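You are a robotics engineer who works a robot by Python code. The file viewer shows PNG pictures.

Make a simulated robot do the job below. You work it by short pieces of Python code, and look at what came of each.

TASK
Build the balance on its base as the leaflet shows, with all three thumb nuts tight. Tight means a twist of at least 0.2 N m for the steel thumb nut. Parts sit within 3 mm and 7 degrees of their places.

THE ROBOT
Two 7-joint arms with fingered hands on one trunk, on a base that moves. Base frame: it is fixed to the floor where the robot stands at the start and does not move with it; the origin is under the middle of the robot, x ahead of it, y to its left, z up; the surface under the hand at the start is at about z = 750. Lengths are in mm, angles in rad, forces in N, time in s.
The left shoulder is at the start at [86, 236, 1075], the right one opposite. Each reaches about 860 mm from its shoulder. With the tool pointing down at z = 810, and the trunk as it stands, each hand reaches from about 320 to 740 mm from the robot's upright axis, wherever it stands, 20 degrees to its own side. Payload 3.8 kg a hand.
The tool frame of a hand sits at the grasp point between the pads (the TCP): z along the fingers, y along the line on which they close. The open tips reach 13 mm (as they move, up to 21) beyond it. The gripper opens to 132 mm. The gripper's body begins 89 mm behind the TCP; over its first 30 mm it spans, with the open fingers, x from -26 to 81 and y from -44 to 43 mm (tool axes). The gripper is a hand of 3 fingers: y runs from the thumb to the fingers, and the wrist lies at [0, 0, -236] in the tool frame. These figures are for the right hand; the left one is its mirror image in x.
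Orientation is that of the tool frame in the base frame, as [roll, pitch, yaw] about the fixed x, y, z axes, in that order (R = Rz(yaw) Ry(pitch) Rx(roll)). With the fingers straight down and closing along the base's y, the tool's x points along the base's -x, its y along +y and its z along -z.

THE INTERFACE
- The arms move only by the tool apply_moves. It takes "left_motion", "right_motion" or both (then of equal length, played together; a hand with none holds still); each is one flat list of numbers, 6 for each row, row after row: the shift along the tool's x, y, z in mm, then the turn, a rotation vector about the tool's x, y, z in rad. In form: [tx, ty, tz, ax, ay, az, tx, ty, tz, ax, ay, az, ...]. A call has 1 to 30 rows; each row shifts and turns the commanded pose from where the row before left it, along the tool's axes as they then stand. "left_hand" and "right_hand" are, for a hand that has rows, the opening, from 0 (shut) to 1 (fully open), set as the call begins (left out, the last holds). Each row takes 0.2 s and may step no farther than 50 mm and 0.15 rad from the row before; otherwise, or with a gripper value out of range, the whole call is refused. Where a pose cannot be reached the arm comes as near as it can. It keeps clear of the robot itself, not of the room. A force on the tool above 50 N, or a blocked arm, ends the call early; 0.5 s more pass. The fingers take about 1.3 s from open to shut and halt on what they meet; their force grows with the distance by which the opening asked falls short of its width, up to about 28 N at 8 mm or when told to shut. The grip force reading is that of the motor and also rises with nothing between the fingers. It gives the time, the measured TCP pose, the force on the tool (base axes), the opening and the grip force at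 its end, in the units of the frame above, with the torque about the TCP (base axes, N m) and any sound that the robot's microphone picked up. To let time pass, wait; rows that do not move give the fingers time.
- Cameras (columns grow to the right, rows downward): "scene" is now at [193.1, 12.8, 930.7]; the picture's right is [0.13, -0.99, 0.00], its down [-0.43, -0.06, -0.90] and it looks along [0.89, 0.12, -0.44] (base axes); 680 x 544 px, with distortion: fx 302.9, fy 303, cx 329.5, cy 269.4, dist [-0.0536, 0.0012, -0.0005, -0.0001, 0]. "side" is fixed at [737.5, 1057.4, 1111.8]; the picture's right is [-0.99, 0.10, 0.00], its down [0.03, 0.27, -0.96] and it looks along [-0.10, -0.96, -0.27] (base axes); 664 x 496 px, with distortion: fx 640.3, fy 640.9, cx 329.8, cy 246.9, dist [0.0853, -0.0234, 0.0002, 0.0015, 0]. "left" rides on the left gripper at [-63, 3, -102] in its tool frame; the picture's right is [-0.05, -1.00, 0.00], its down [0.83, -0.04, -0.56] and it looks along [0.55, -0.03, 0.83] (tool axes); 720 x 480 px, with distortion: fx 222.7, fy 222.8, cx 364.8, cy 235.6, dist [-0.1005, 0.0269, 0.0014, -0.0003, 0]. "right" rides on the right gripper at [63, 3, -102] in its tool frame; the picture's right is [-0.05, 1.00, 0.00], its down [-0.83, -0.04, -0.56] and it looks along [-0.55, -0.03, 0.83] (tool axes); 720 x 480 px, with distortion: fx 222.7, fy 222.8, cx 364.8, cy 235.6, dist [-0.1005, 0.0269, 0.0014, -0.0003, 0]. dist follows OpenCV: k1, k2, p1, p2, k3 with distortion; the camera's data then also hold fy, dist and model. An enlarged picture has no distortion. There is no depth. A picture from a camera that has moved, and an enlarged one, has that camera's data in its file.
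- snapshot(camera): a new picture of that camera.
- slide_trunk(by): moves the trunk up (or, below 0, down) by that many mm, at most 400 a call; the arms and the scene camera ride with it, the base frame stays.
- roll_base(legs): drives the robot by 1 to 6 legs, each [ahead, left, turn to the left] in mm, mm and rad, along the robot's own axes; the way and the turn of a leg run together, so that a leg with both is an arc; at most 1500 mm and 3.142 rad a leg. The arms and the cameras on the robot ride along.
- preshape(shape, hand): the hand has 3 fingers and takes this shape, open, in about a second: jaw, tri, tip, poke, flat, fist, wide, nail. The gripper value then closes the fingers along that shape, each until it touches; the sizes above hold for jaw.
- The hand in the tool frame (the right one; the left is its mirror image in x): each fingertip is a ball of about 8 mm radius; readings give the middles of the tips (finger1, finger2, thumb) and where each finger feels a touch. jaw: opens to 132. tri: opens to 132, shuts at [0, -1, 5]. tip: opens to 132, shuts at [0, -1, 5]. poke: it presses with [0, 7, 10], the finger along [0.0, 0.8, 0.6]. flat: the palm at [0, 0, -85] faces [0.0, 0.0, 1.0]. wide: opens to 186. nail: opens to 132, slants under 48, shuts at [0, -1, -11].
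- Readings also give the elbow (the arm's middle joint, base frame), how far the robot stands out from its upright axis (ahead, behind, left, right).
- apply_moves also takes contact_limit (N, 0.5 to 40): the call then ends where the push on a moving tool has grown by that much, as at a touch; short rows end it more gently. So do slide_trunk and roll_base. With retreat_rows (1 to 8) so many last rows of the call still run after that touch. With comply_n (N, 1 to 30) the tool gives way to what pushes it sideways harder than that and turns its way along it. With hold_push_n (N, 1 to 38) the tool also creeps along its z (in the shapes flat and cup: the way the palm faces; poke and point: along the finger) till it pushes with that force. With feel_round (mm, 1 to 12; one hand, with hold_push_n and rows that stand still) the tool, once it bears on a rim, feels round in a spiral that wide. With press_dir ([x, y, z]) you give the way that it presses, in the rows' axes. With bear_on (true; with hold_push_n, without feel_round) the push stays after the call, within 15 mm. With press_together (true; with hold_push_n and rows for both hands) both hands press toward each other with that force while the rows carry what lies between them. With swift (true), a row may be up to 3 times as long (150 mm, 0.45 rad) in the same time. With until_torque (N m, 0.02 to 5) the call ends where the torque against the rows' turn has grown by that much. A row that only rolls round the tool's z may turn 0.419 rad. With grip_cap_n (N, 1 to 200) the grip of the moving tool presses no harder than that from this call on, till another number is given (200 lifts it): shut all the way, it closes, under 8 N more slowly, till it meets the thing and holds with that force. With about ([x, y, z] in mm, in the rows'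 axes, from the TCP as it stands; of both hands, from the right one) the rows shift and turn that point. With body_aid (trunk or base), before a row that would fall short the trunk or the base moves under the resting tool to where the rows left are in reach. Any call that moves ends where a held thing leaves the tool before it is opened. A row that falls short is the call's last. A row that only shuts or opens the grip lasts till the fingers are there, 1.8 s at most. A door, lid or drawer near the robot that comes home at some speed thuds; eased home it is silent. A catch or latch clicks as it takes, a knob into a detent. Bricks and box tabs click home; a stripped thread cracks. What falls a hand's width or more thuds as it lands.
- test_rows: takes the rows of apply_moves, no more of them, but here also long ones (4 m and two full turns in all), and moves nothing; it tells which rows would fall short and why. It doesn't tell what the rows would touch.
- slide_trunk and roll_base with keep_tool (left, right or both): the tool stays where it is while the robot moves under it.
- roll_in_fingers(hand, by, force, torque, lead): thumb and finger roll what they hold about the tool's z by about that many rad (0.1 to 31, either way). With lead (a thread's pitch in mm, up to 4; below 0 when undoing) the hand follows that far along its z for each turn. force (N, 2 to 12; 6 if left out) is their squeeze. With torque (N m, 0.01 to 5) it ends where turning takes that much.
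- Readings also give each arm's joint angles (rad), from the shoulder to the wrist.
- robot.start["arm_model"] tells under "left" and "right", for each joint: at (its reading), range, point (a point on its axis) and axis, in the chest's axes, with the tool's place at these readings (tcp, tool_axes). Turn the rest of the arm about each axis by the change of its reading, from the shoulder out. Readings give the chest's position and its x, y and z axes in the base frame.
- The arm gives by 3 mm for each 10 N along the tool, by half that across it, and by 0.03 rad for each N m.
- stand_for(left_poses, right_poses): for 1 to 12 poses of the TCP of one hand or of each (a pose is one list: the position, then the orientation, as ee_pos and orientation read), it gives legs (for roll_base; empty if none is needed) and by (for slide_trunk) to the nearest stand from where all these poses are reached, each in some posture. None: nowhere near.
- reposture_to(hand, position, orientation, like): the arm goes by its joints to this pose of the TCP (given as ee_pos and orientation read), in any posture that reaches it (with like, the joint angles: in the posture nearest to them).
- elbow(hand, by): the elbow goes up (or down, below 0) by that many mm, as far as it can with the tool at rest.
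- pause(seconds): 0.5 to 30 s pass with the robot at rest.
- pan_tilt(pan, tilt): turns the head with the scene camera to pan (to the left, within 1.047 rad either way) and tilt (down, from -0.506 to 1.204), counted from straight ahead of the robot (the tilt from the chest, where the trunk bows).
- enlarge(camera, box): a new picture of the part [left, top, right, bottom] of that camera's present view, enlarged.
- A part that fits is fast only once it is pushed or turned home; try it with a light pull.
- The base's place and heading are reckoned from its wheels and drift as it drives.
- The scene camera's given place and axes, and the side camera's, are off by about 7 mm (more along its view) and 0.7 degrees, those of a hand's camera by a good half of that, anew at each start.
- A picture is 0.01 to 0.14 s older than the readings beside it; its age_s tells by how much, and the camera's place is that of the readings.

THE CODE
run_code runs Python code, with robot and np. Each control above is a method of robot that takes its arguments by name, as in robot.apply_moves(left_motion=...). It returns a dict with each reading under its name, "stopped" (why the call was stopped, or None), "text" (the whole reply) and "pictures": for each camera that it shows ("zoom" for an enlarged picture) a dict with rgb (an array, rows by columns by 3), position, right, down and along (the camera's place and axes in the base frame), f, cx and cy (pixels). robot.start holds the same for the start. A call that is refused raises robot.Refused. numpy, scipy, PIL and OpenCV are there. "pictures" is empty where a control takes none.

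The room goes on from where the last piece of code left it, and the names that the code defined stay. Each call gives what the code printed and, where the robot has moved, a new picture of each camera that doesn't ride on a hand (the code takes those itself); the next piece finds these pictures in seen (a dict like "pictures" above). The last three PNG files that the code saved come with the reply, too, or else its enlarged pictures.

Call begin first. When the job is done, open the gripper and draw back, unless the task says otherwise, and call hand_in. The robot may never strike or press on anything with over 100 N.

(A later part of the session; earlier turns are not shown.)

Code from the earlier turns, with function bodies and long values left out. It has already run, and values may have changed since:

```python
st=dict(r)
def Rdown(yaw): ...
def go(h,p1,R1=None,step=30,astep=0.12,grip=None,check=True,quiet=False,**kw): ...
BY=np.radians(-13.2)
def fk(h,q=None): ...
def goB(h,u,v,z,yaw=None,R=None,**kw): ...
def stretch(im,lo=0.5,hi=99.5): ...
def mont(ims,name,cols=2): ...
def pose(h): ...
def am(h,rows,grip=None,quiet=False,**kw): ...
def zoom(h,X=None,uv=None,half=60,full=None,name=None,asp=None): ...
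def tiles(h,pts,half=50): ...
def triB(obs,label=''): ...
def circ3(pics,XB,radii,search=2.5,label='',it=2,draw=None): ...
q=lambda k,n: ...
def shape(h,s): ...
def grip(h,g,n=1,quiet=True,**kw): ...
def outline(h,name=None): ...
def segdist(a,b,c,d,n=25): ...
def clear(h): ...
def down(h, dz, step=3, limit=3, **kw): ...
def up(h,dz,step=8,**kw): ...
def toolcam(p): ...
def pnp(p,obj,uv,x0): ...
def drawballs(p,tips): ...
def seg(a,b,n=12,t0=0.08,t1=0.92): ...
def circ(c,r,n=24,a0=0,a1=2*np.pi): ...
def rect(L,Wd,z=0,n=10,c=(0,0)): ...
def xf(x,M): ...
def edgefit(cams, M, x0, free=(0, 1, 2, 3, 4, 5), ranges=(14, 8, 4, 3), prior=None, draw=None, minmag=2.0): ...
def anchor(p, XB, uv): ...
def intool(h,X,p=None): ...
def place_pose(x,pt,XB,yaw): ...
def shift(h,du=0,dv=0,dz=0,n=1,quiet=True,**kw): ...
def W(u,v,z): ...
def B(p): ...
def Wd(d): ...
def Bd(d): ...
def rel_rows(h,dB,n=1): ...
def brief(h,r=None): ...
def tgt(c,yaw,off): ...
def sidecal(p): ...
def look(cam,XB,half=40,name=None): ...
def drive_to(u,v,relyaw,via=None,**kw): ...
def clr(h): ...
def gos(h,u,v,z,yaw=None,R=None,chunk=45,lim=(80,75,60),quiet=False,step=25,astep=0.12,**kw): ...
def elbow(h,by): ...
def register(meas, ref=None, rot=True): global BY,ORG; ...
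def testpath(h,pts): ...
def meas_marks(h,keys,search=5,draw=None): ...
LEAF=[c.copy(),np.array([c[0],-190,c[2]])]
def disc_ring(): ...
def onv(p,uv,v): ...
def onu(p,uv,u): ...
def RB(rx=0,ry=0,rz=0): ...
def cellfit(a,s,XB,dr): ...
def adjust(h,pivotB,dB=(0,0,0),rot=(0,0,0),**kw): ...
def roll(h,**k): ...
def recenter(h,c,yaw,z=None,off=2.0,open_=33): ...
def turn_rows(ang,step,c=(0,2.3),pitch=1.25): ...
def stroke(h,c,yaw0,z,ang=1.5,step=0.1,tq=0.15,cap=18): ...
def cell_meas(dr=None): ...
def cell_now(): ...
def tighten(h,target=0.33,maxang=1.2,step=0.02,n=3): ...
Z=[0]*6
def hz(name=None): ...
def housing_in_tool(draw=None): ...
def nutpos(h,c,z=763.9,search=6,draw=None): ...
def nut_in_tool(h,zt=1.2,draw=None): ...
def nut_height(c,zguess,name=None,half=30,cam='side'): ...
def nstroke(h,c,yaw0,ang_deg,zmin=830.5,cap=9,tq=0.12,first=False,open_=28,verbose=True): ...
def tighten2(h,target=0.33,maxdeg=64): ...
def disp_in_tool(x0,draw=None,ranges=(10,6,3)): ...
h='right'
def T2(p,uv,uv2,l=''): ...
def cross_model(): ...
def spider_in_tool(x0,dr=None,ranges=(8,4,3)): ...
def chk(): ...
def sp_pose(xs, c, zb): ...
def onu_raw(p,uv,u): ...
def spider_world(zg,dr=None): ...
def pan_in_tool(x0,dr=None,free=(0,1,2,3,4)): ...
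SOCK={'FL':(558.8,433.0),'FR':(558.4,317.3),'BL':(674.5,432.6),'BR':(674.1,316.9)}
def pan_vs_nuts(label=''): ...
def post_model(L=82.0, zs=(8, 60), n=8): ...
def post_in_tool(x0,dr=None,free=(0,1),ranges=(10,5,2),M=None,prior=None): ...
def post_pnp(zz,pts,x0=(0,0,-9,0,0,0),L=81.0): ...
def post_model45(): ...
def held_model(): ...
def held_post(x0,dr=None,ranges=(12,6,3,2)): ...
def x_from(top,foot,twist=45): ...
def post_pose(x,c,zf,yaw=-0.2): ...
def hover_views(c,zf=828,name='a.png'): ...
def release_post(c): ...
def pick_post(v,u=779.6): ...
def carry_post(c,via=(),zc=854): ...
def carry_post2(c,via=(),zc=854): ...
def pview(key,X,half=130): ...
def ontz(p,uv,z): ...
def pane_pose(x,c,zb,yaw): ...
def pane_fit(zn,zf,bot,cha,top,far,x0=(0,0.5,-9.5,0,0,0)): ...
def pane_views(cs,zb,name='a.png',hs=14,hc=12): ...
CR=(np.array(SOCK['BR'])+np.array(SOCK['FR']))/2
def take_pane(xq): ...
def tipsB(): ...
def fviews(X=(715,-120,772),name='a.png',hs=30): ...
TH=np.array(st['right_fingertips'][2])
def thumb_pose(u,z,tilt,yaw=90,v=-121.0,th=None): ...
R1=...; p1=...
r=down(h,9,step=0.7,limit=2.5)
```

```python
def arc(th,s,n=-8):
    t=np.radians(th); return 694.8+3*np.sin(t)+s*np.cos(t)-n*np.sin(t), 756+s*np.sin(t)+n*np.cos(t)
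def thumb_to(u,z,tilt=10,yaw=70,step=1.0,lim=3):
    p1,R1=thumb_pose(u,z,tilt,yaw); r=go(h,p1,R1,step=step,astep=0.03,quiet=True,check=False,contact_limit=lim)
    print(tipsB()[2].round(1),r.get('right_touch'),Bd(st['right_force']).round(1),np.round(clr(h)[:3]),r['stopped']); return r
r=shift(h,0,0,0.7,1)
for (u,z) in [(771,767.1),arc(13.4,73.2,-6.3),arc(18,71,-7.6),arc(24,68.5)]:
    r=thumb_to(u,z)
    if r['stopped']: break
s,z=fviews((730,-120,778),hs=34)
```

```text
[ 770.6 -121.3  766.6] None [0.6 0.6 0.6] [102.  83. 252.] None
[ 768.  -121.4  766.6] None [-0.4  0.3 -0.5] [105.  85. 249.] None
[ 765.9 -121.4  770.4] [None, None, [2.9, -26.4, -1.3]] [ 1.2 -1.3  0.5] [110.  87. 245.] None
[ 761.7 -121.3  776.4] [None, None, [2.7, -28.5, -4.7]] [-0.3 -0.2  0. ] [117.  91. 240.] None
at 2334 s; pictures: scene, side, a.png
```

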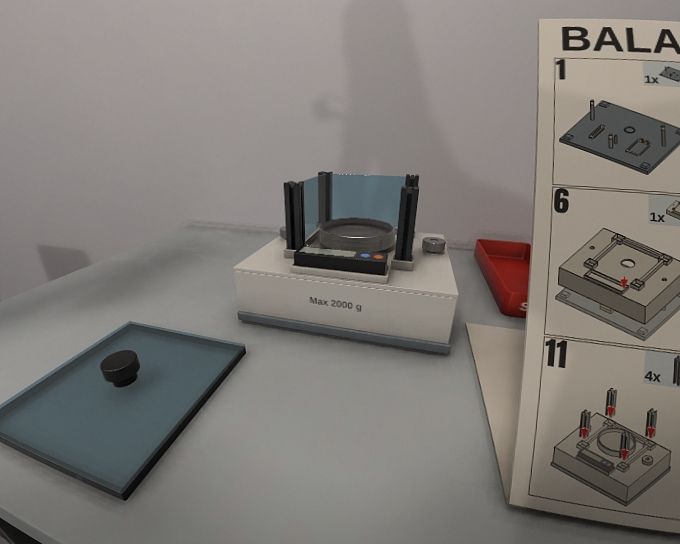

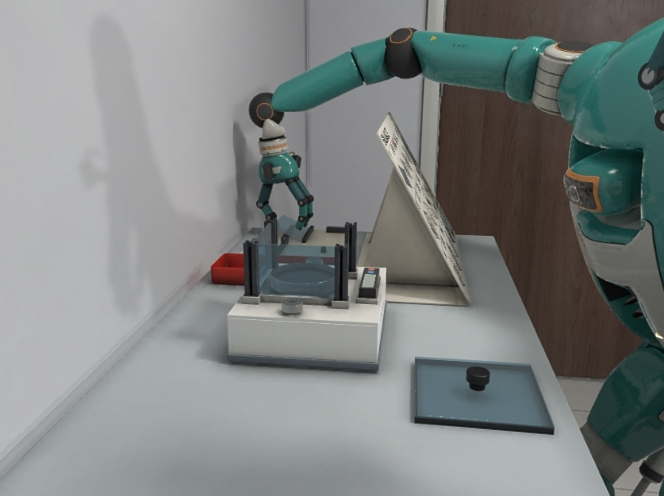

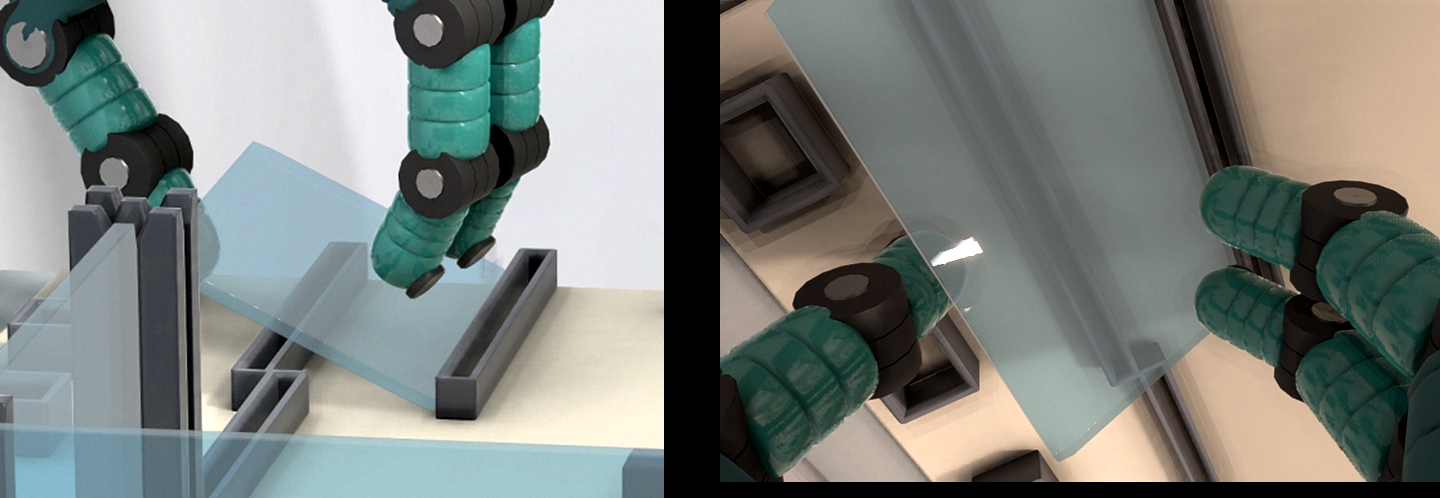

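```python
for (th,s_,tl,yw) in [(32,67,9,70),(39,66,7,72),(46,65,4,76),(53,63.5,1.5,82),(60,61.5,0,88)]:
    r=thumb_to(*arc(th,s_),tilt=tl,yaw=yw,step=1.5)
    if r['stopped']: break
print(st['right_joint angles'])
s,z=fviews((720,-120,790),hs=34)
```

```text
[ 757.3 -121.3  784.4] None [ 0.3 -0.2 -0.2] [127.  97. 232.] None
[ 753.  -121.4  791.1] None [-0.  -0.4  0.4] [138.  99. 220.] None
[ 747.8 -121.4  796.9] None [0.2 0.5 1. ] [152.  99. 202.] None
[ 741.9 -121.3  801.6] None [ 0.9  0.2 -0.6] [163.  97. 187.] None
[ 735.3 -121.2  805. ] None [-0.7 -0.3  0.7] [172.  95. 175.] None
[2.117, 1.637, -2.093, 1.408, 1.965, -1.133, -2.786]
at 2342 s; pictures: scene, side, a.png
```

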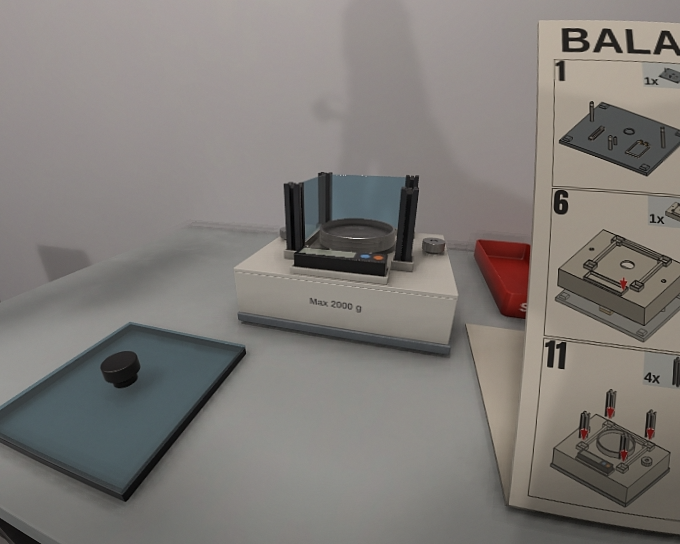

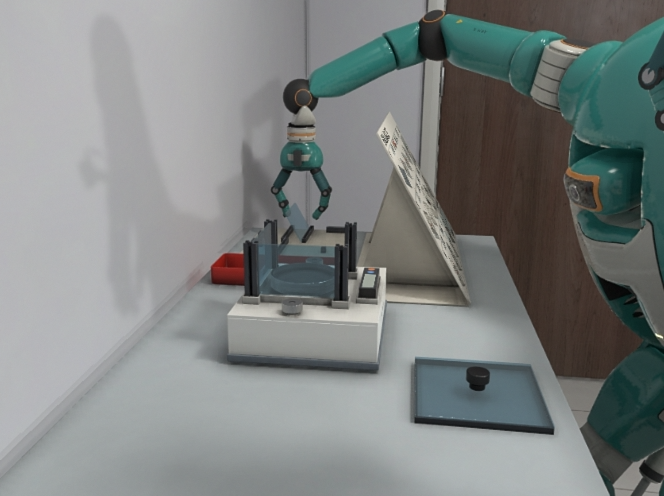

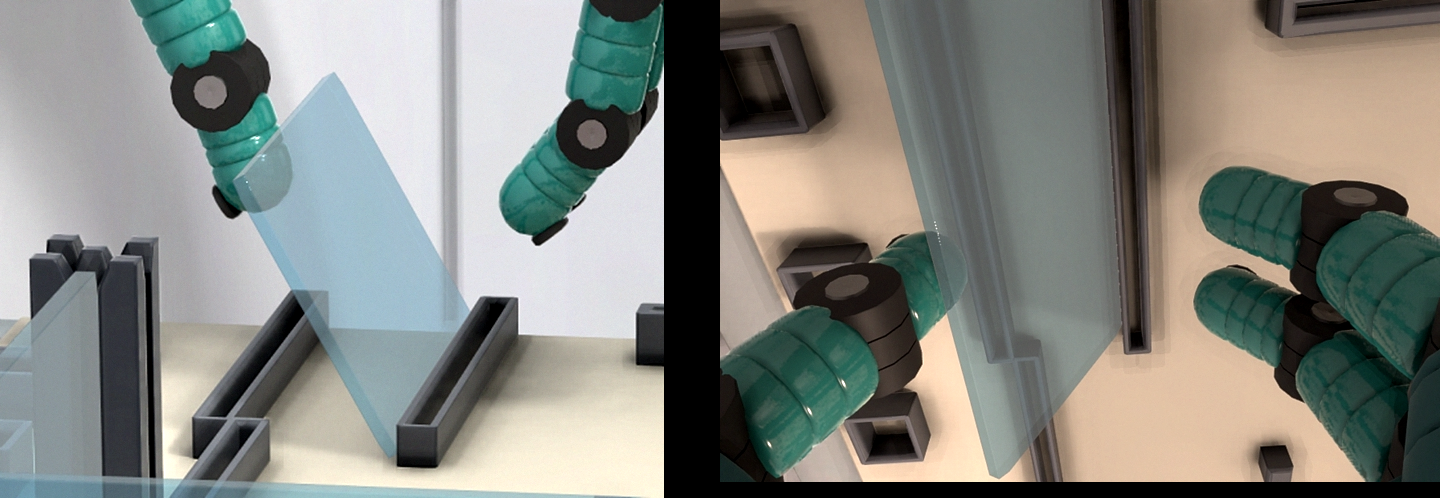

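```python
for w,u_,z_ in [(42,701.5,809.8),(36,700.3,810.6),(30,699,811.3),(24,698,812),(18,697.3,812.3),(12,697.0,812.5)]:
    r=grip(h,w/132,n=2); 
    r=goB(h,u_,-120.5,z_,90,step=1.5,astep=0.02,quiet=True,check=False)
    print(w,tipsB().round(1)[[0,2]].tolist(),r.get('right_touch'),st['right_grip_width'],st['right_grip_force'],np.round(clr(h)[:3]))
s=look('side',(700,-120,790),34); zn=zoom(h,uv=(362,115),half=45); zf=zoom(h,uv=(372,305),half=45)
mont([stretch(s['rgb']),stretch(zn['rgb']),stretch(zf['rgb'])],'a.png')
```

```text
42 [[672.8, -131.7, 805.4], [731.5, -120.5, 805.8]] None 41.4 0.0 [173.  94. 174.]
36 [[674.4, -132.5, 805.6], [727.7, -120.7, 806.5]] None 37.9 0.0 [174.  95. 172.]
30 [[675.5, -132.6, 806.2], [723.3, -120.6, 807.6]] None 29.9 0.1 [175.  95. 171.]
24 [[678.2, -132.4, 806.3], [719.2, -120.6, 808.9]] None 22.6 0.0 [175.  94. 170.]
18 [[680.9, -131.9, 807.1], [715.1, -120.5, 808.2]] None 18.1 0.1 [176.  94. 169.]
12 [[684.3, -132.5, 807.6], [712.7, -120.5, 808.5]] None 11.4 0.1 [176.  94. 169.]
at 2352 s; pictures: scene, side, a.png
```

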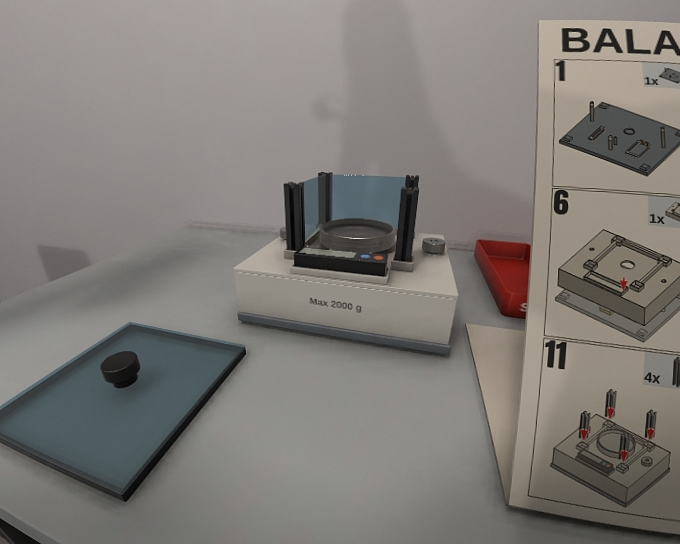

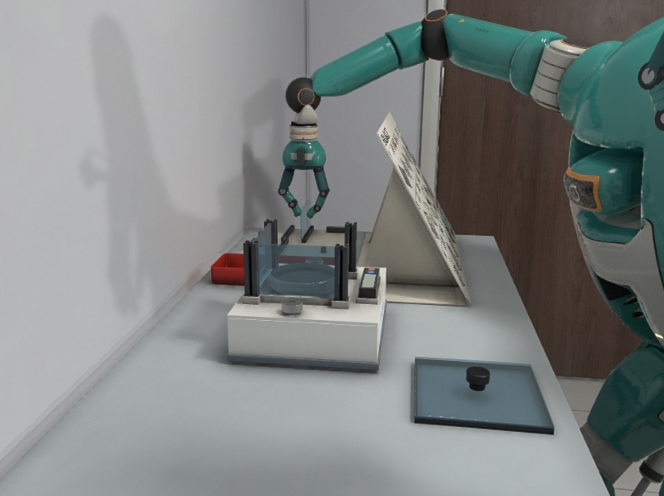

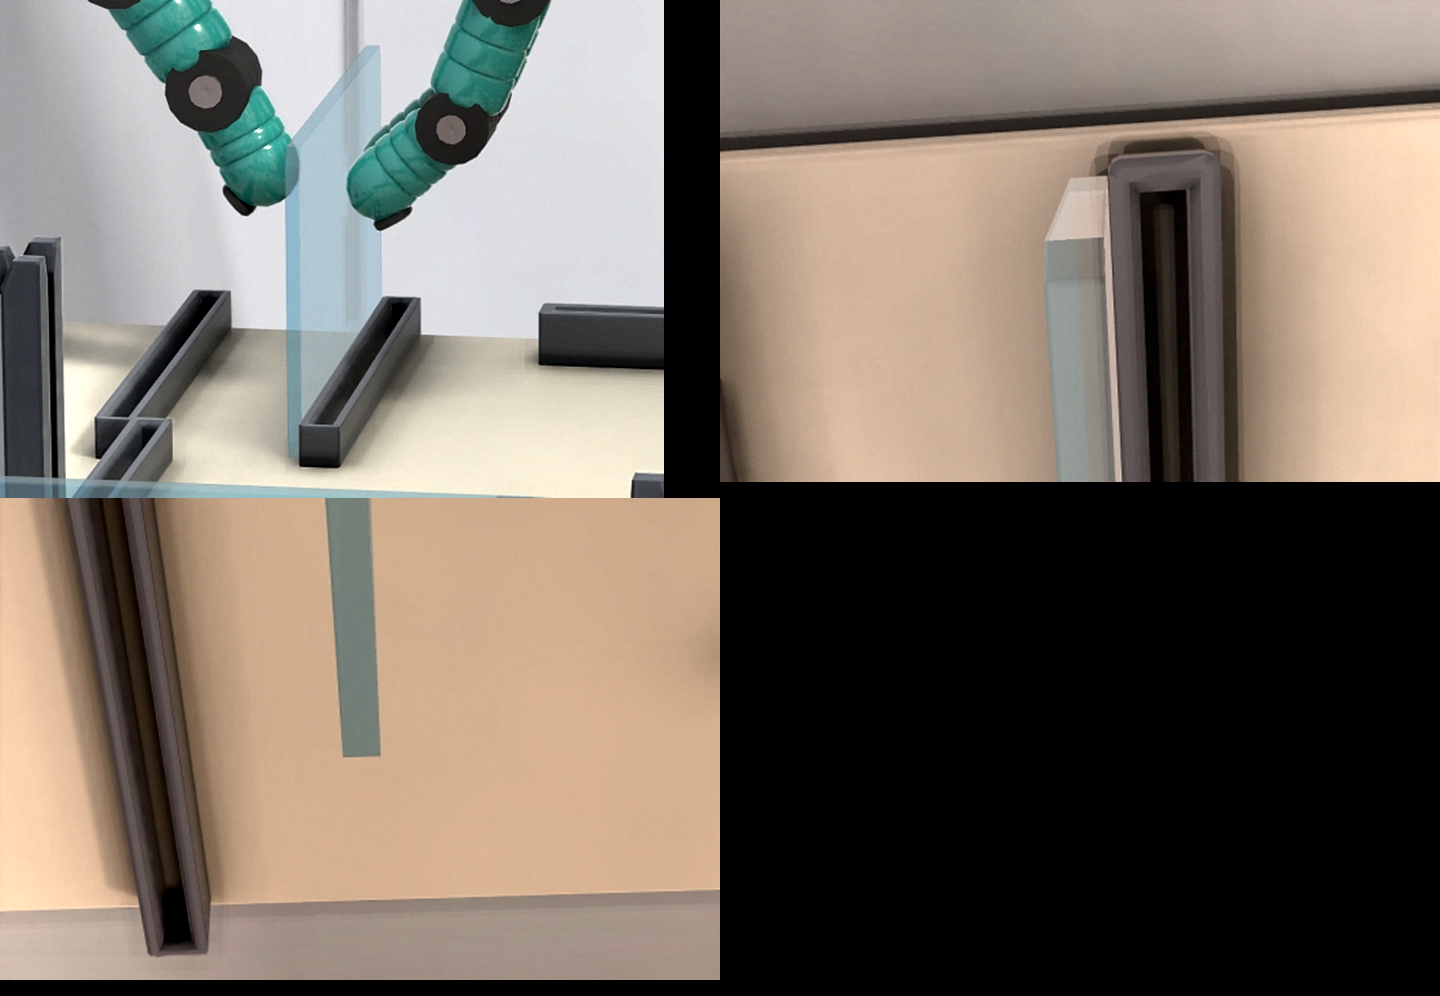

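```python
xq=pane_fit(zn,zf,[(350,180),(387,177)],[(325,241),(383,237)],[(325,283),(383,279)],[(343,259),(381,258)])
r=am(h,[[np.clip(xq[0],-3,3),np.clip(xq[1]-0.0,-2,2),0,0,0,0]],quiet=True)
r=grip(h,7/132,n=3,grip_cap_n=200); print(r.get('right_touch'),st['right_grip_width'],st['right_grip_force'],st['right_fingertips'])
r=grip(h,3/132,n=4); print(r.get('right_touch'),st['right_grip_width'],st['right_grip_force'],st['right_fingertips'])
r=grip(h,0,n=4); print(r.get('right_touch'),st['right_grip_width'],st['right_grip_force'],st['right_fingertips'])
r=up(h,3,step=1)
ims=[]
for i in range(4):
    r=am(h,[Z]*20,quiet=True); print(r.get('right_touch'),st['right_grip_width'],st['right_grip_force'],st['right_fingertips'])
    ims.append(zoom(h,uv=(362,115),half=30))
mont([stretch(i['rgb']) for i in ims],'a.png')
```

```text
pane [  0.34   1.61 -11.66] [ 0.14 -0.15  0.05] bottom mid [ 0.17  1.45 56.34] res 1.9
None 5.5 0.1 [[12.2, 10.8, 6.4], [-11.9, 12.2, 6.2], [-0.1, -12.2, 3.9]]
None 1.9 0.0 [[11.6, 8.9, 6.5], [-12.2, 9.6, 5.6], [0.4, -11.2, 3.6]]
[[11.6, 2.2, 4.5], [-12.0, 0.7, 3.7], [-0.2, -1.7, 4.4]] 0.1 28.4 [[12.6, 6.3, 4.8], [-11.6, 6.6, 4.0], [0.9, -7.2, 2.8]]
right B=[ 695.5 -120.8  815.6] raw=[ 696.1 -120.6  815.9] yaw=90.0 tilt=0.1 FB=[ 0.5 -0.5 -0.5] TB=[ 0.02  0.   -0.02] w=0.1 gf=27.8
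   >> right_touch: [[11.5, 2.3, 4.2], [-12.2, 0.5, 4.5], [0.3, -0.5, 3.9]]
[[12.0, 1.0, 4.0], [-11.7, 0.6, 4.6], [0.5, -1.6, 3.8]] 0.1 27.8 [[12.6, 6.3, 4.8], [-11.6, 6.6, 4.0], [0.9, -7.2, 2.8]]
[[11.1, 1.7, 3.6], [-12.2, 0.7, 3.6], [-0.8, -2.8, 3.7]] 0.1 28.1 [[12.1, 6.6, 5.3], [-11.6, 6.6, 4.0], [0.9, -7.2, 2.8]]
[[12.4, 1.1, 3.7], [-11.6, 0.5, 4.2], [-0.1, -1.7, 3.8]] 0.1 28.0 [[12.1, 6.6, 5.3], [-11.6, 6.6, 4.0], [0.9, -7.2, 2.8]]
[[11.3, 0.3, 4.4], [-10.5, 1.0, 3.5], [0.7, -2.2, 4.2]] 0.1 28.1 [[12.1, 6.6, 5.3], [-11.6, 6.6, 4.0], [0.9, -7.2, 2.8]]
at 2373 s; pictures: scene, side, a.png
```

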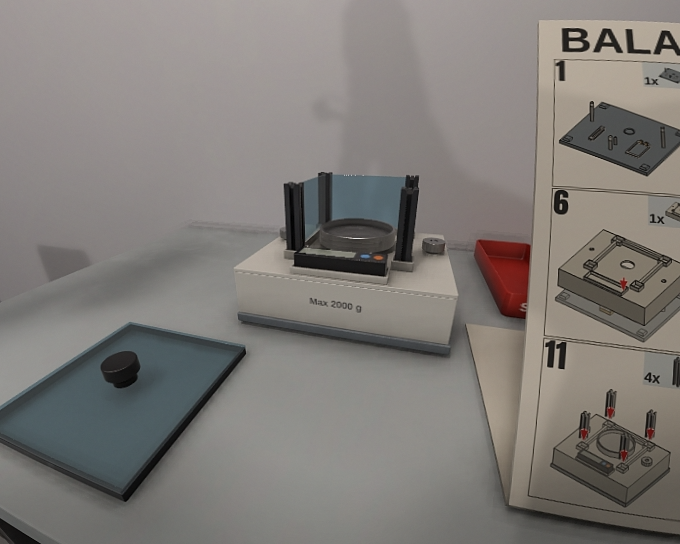

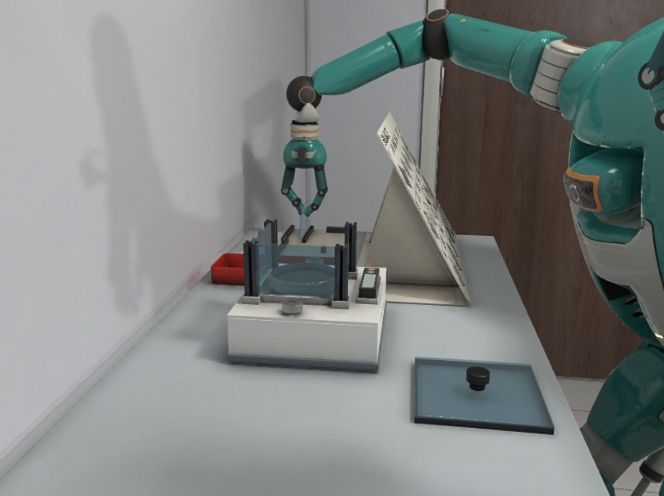

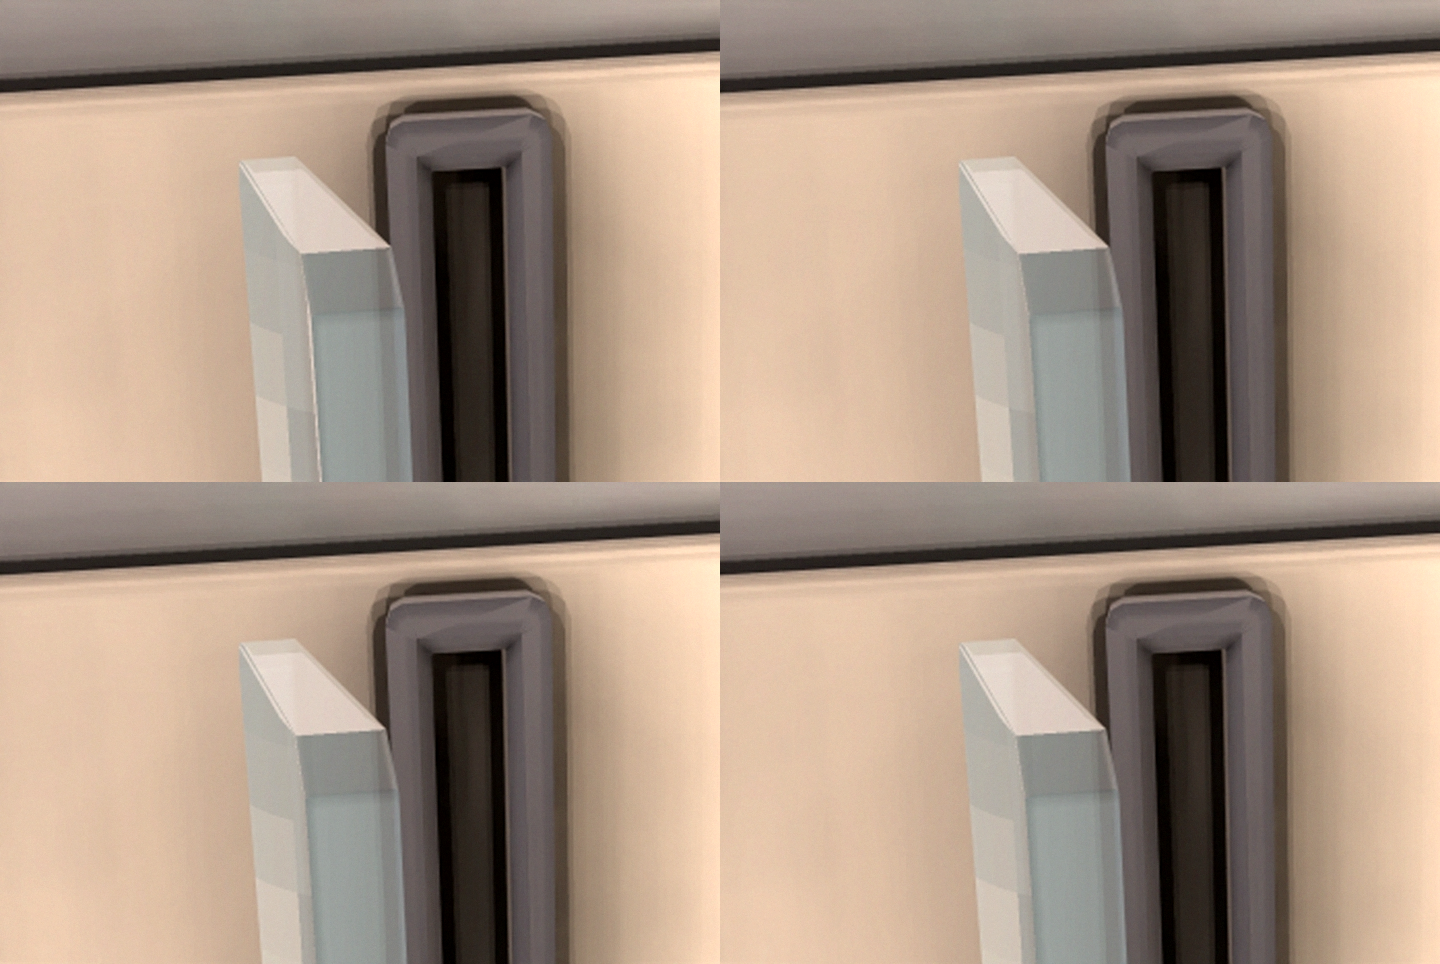

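```python
r=shift(h,6,0,0,3)
ims=[zoom(h,uv=(362,115),half=30)]
for i in range(3):
    rows=(rel_rows(h,(0,18,0),2)+rel_rows(h,(0,-18,0),2)+rel_rows(h,(0,0,4),1)+rel_rows(h,(0,0,-4),1)+rel_rows(h,(5,0,0),1)+rel_rows(h,(-5,0,0),1)+[Z]*2)*2
    r=am(h,rows,quiet=True); print(r.get('right_touch'),st['right_grip_width'],st['right_grip_force'],st['right_fingertips'],r['stopped'])
    ims.append(zoom(h,uv=(362,115),half=30))
    if not r.get('right_touch'): break
zn=ims[-1]; zf=zoom(h,uv=(372,305),half=30)
mont([stretch(i['rgb']) for i in [ims[0],ims[1],zn,zf]],'a.png')
```

```text
[[12.0, 0.4, 4.4], [-11.4, 1.1, 3.7], [0.4, -1.8, 4.0]] 0.1 27.9 [[12.1, 6.6, 5.3], [-11.6, 6.6, 4.0], [0.9, -7.2, 2.8]] None
[[12.1, 0.8, 4.5], [-10.8, 1.1, 3.4], [0.7, -2.3, 3.5]] 0.1 27.8 [[12.1, 6.6, 5.3], [-11.6, 6.6, 4.0], [0.1, -8.1, 3.3]] None
[[11.7, 1.0, 3.3], [-11.4, 0.9, 3.5], [-0.4, -1.4, 4.3]] 0.1 27.9 [[12.1, 6.6, 5.3], [-11.6, 6.6, 4.0], [0.1, -8.1, 3.3]] None
at 2386 s; pictures: scene, side, a.png
```

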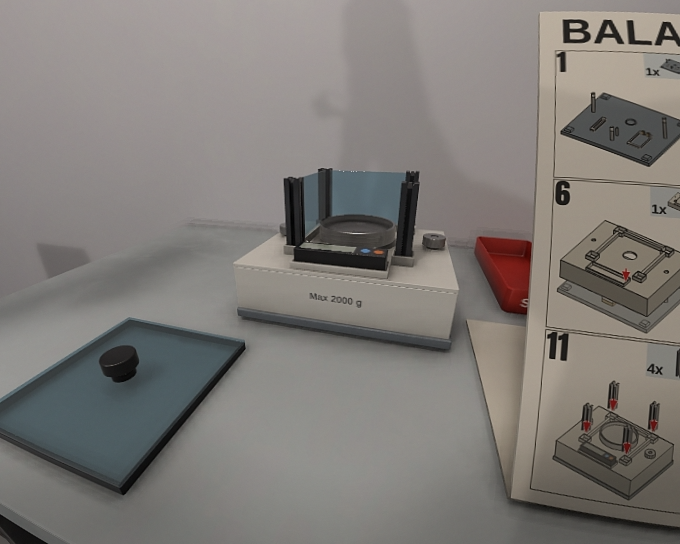

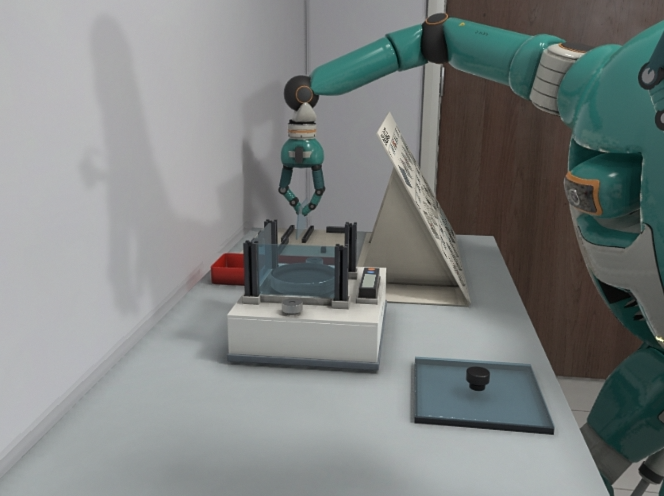

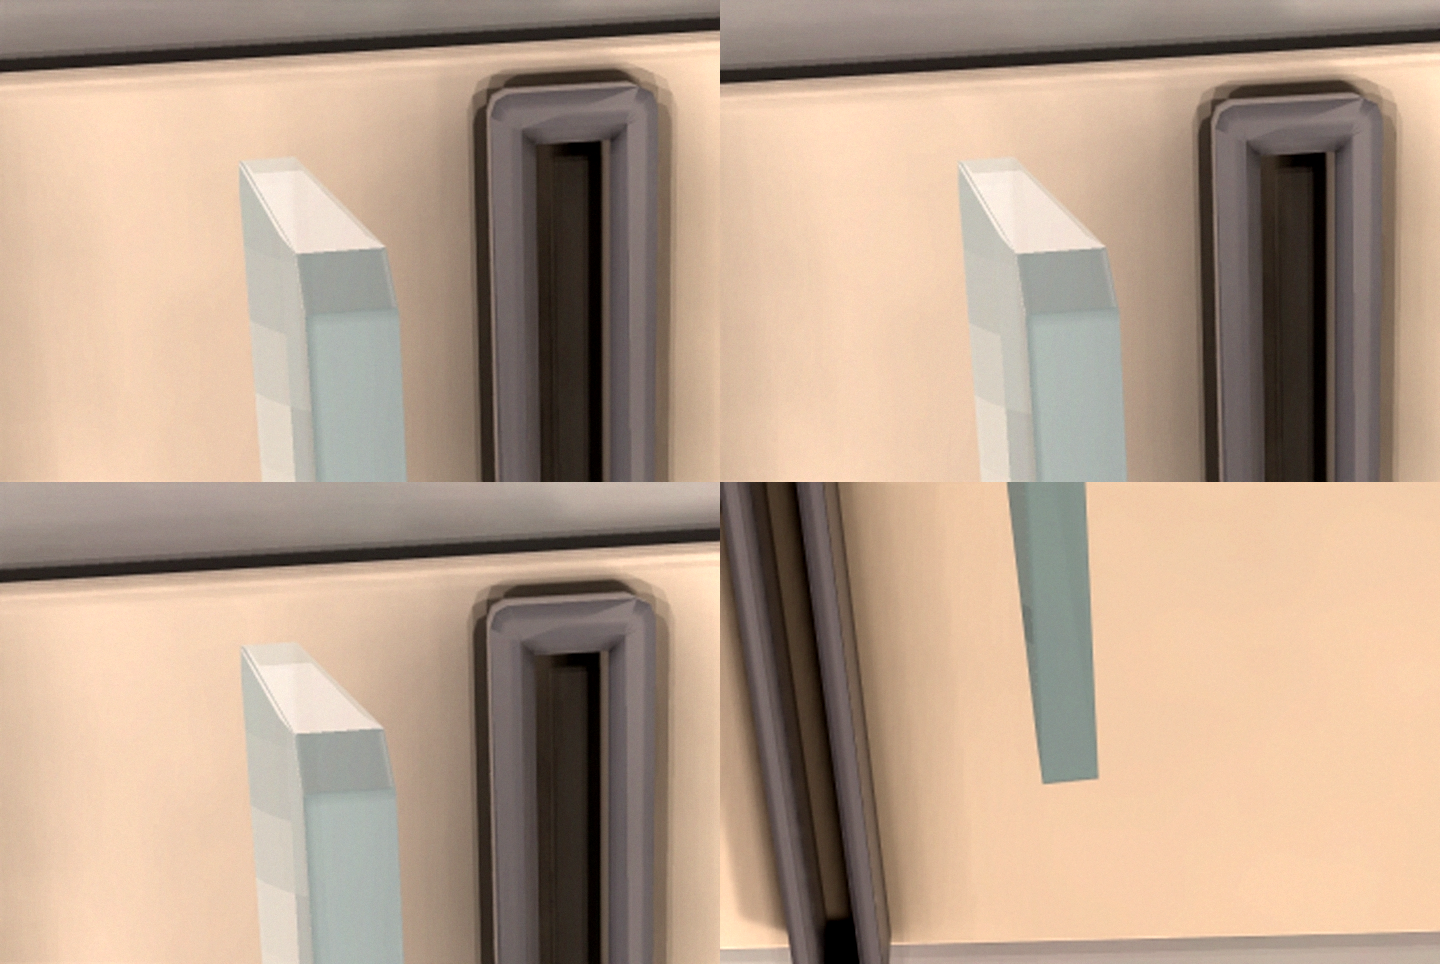

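```python
xp=pane_fit(zn,zf,[(241,165),(298,160)],[(296,252),(383,246)],[(305,313),(396,307)],[(323,302),(378,296)])
def held(r):
    t=r.get('right_touch'); print('  ',B(pose(h)[0]).round(0),t,st['right_grip_force'],np.round(clr(h)[:3]))
    assert t and sum(x is not None for x in t)==3,'lost touch'
r=up(h,16,step=3); held(r)
for (u,v,z,yw,stp) in [(712,-100,850,80,5),(722,0,852,60,8),(725,100,860,35,8),(725,170,885,10,8),(722,200,940,0,7),(715,235,975,0,7)]:
    r=gos(h,u,v,z,yw,step=stp,astep=0.05,chunk=130,quiet=True); held(r)
p1,R1=pane_pose(xp,CR+[-0.6,0],914,-0.3); r=gos(h,*B(p1),R=R1,step=7,astep=0.03,chunk=70); held(r)
zn=zoom(h,uv=(362,115),half=30); zf=zoom(h,uv=(372,305),half=30)
mont([stretch(zn['rgb']),stretch(zf['rgb'])],'a.png')
```

```text
pane [ -0.02   1.23 -12.88] [ 5.12 -0.42  0.47] bottom mid [-0.49 -4.84 54.85] res 2.7
right B=[ 701.6 -120.5  831.5] raw=[ 701.9 -120.2  832.4] yaw=90.1 tilt=0.1 FB=[-0.6 -0.4 -1. ] TB=[-0.01 -0.    0.01] w=0.1 gf=28.4
   >> right_touch: [[12.3, 0.8, 3.7], [-10.9, 1.4, 3.9], [-0.6, -1.7, 3.9]]
   [ 702. -120.  832.] [[12.3, 0.8, 3.7], [-10.9, 1.4, 3.9], [-0.6, -1.7, 3.9]] 28.4 [176. 102. 173.]
   [ 712. -100.  850.] [[11.5, 1.3, 4.3], [-11.4, 0.9, 4.0], [0.0, -2.6, 3.5]] 27.5 [175. 115. 182.]
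   [722.  -0. 852.] [[12.2, 0.9, 3.4], [-11.2, 1.4, 3.9], [-0.7, -2.5, 4.2]] 28.3 [166. 128. 194.]
   [725. 100. 860.] [[12.6, 0.7, 3.9], [-11.2, 1.0, 4.4], [0.2, -1.8, 3.6]] 28.0 [167. 146. 197.]
   [725. 170. 885.] [[11.4, 0.6, 4.1], [-10.6, 0.9, 4.0], [-0.4, -2.1, 4.6]] 27.9 [176. 168. 198.]
   [722. 200. 940.] [[11.6, 0.5, 3.9], [-11.1, 1.0, 4.3], [0.3, -2.0, 3.6]] 28.4 [195. 198. 194.]
   [715. 235. 975.] [[11.5, 1.0, 3.8], [-11.0, 1.0, 4.1], [-0.2, -2.0, 3.7]] 27.9 [203. 214. 187.]
right B=[615.5 317.  969. ] raw=[614.6 316.3 968.1] yaw=0.1 tilt=5.4 FB=[0.3 0.4 0.6] TB=[0.02 0.   0.03] w=0.1 gf=28.2
   min clearance [215. 206. 113.] now [225. 206. 113.] elbow [ 497.   27. 1263.]
   [615. 317. 969.] [[12.0, 0.7, 4.0], [-11.2, 0.8, 3.3], [-0.2, -1.1, 4.0]] 28.2 [225. 206. 113.]
at 2406 s; pictures: scene, side, a.png
```

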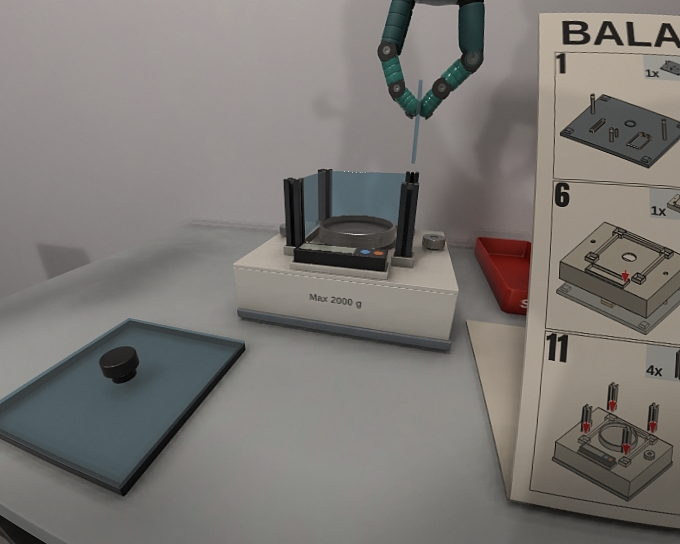

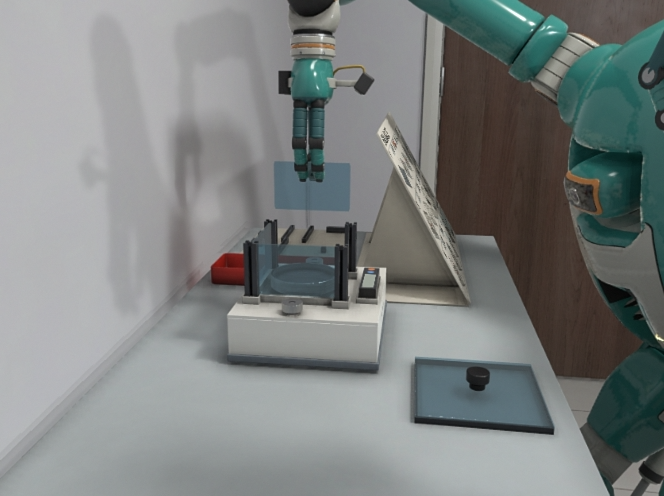

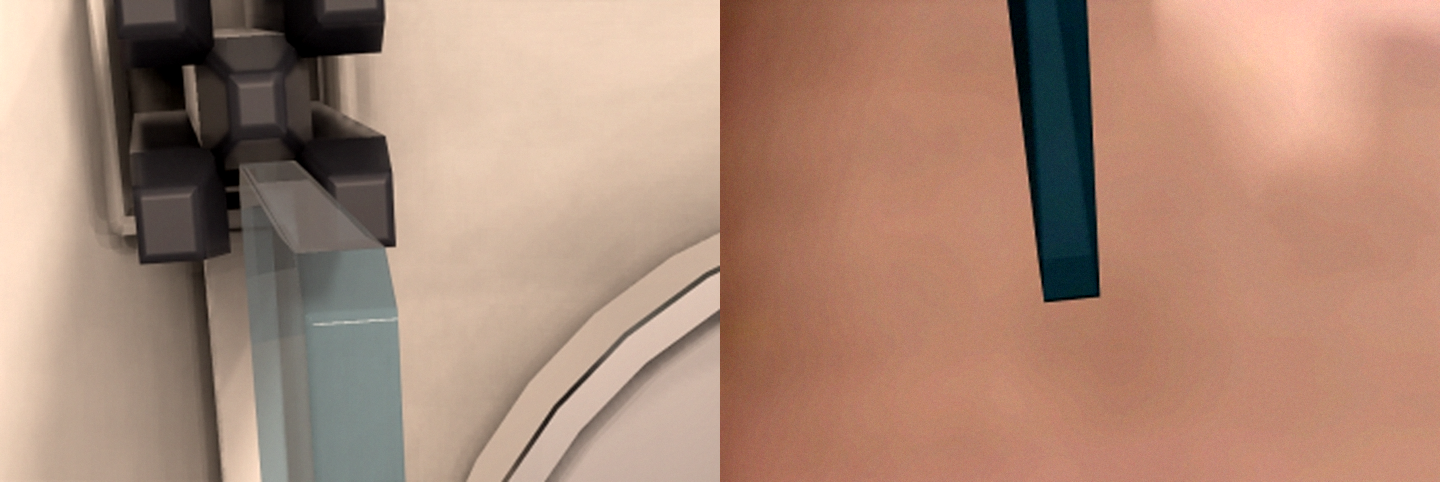

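```python
p1,R1=pane_pose(xp,CR+[-0.3,0],900.5,-0.3); r=go(h,p1,R1,step=3,astep=0.02); held(r)
pv=pane_views([SOCK['FR'],SOCK['BR']],899,hs=22,hc=20)
```

```text
right B=[615.9 317.  955.4] raw=[617.2 317.1 954.1] yaw=0.1 tilt=5.4 FB=[0.4 0.2 0.2] TB=[ 0.   -0.01  0.  ] w=0.1 gf=27.3
   >> right_touch: [[12.5, 1.7, 4.2], [-11.2, 1.2, 3.7], [0.6, -1.9, 4.0]]
   [616. 317. 955.] [[12.5, 1.7, 4.2], [-11.2, 1.2, 3.7], [0.6, -1.9, 4.0]] 27.3 [219. 195. 114.]
at 2407 s; pictures: scene, side, a.png
```

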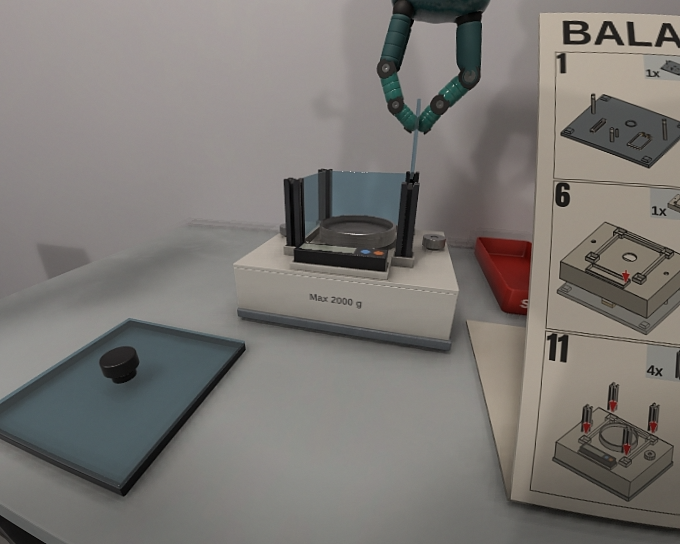

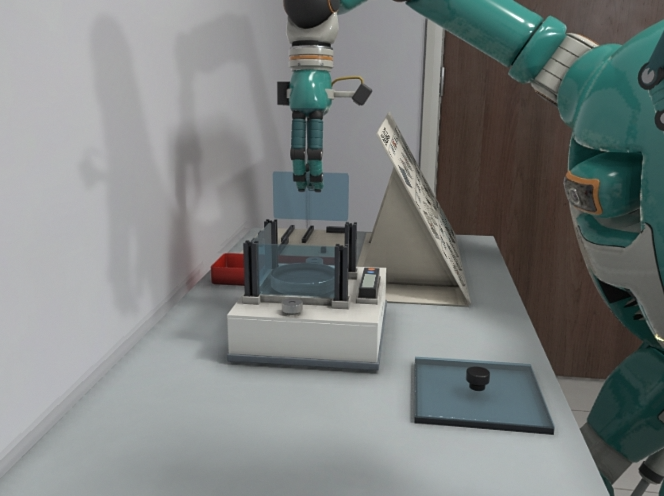

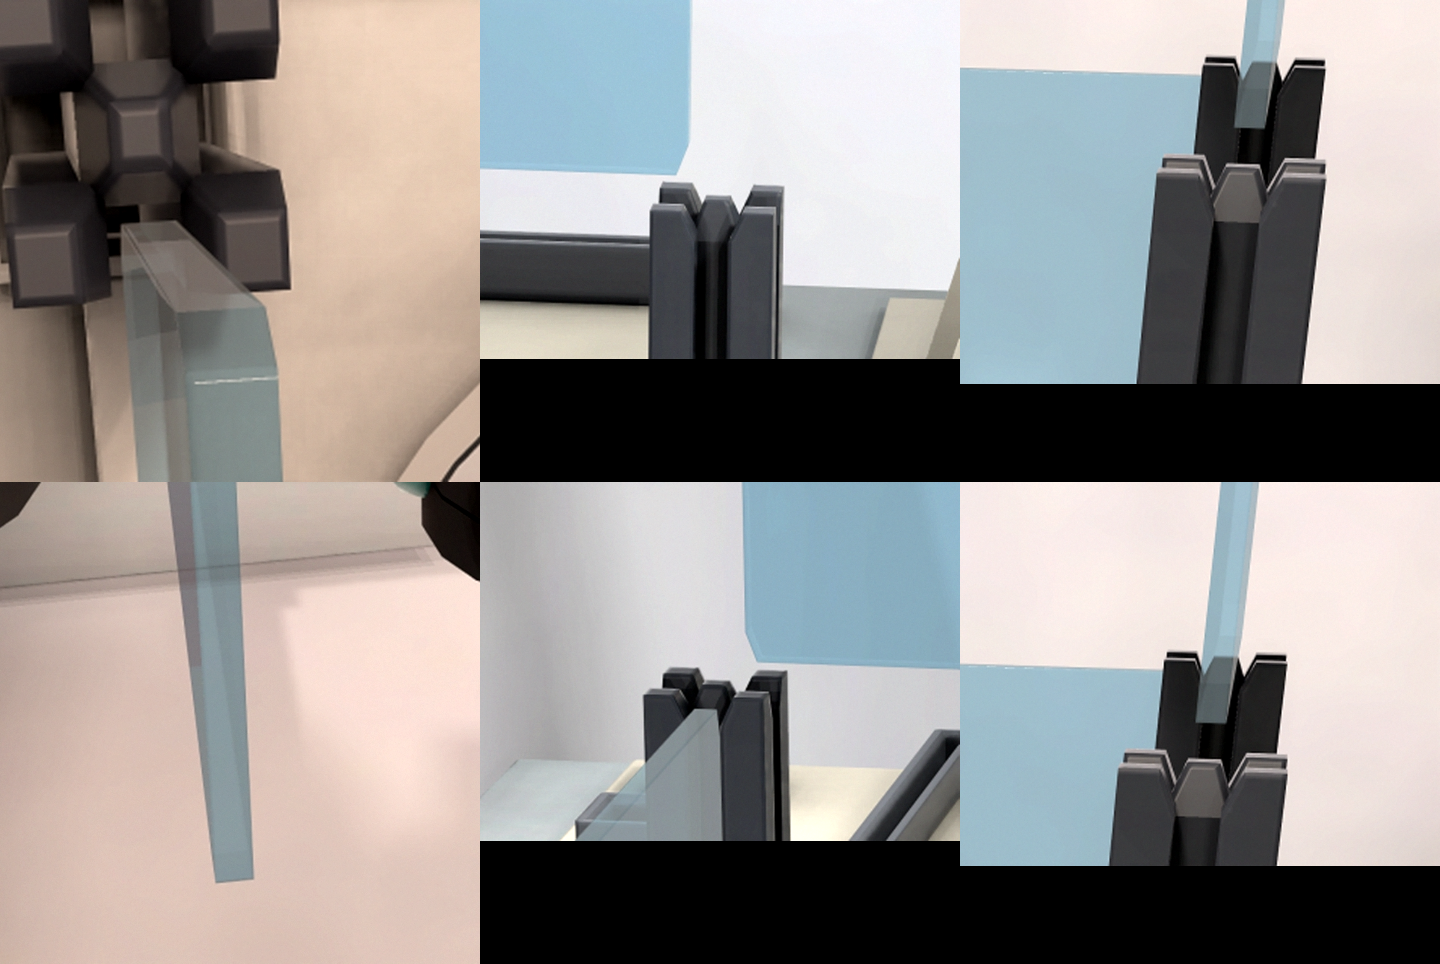

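```python
r=shift(h,0,0.4,0,1)
r=down(h,13,step=1,limit=3)
pv=pane_views([SOCK['FR'],SOCK['BR']],895,hs=22,hc=20)
```

```text
right B=[615.8 317.5 942.5] raw=[614.3 318.1 942.5] yaw=0.1 tilt=5.3 FB=[ 0.7  0.7 -1. ] TB=[-0.05 -0.   -0.03] w=0.1 gf=28.1
   >> right_touch: [[12.2, 0.7, 4.3], [-11.3, 0.9, 4.3], [-0.1, -2.6, 3.5]]
at 2411 s; pictures: scene, side, a.png
```

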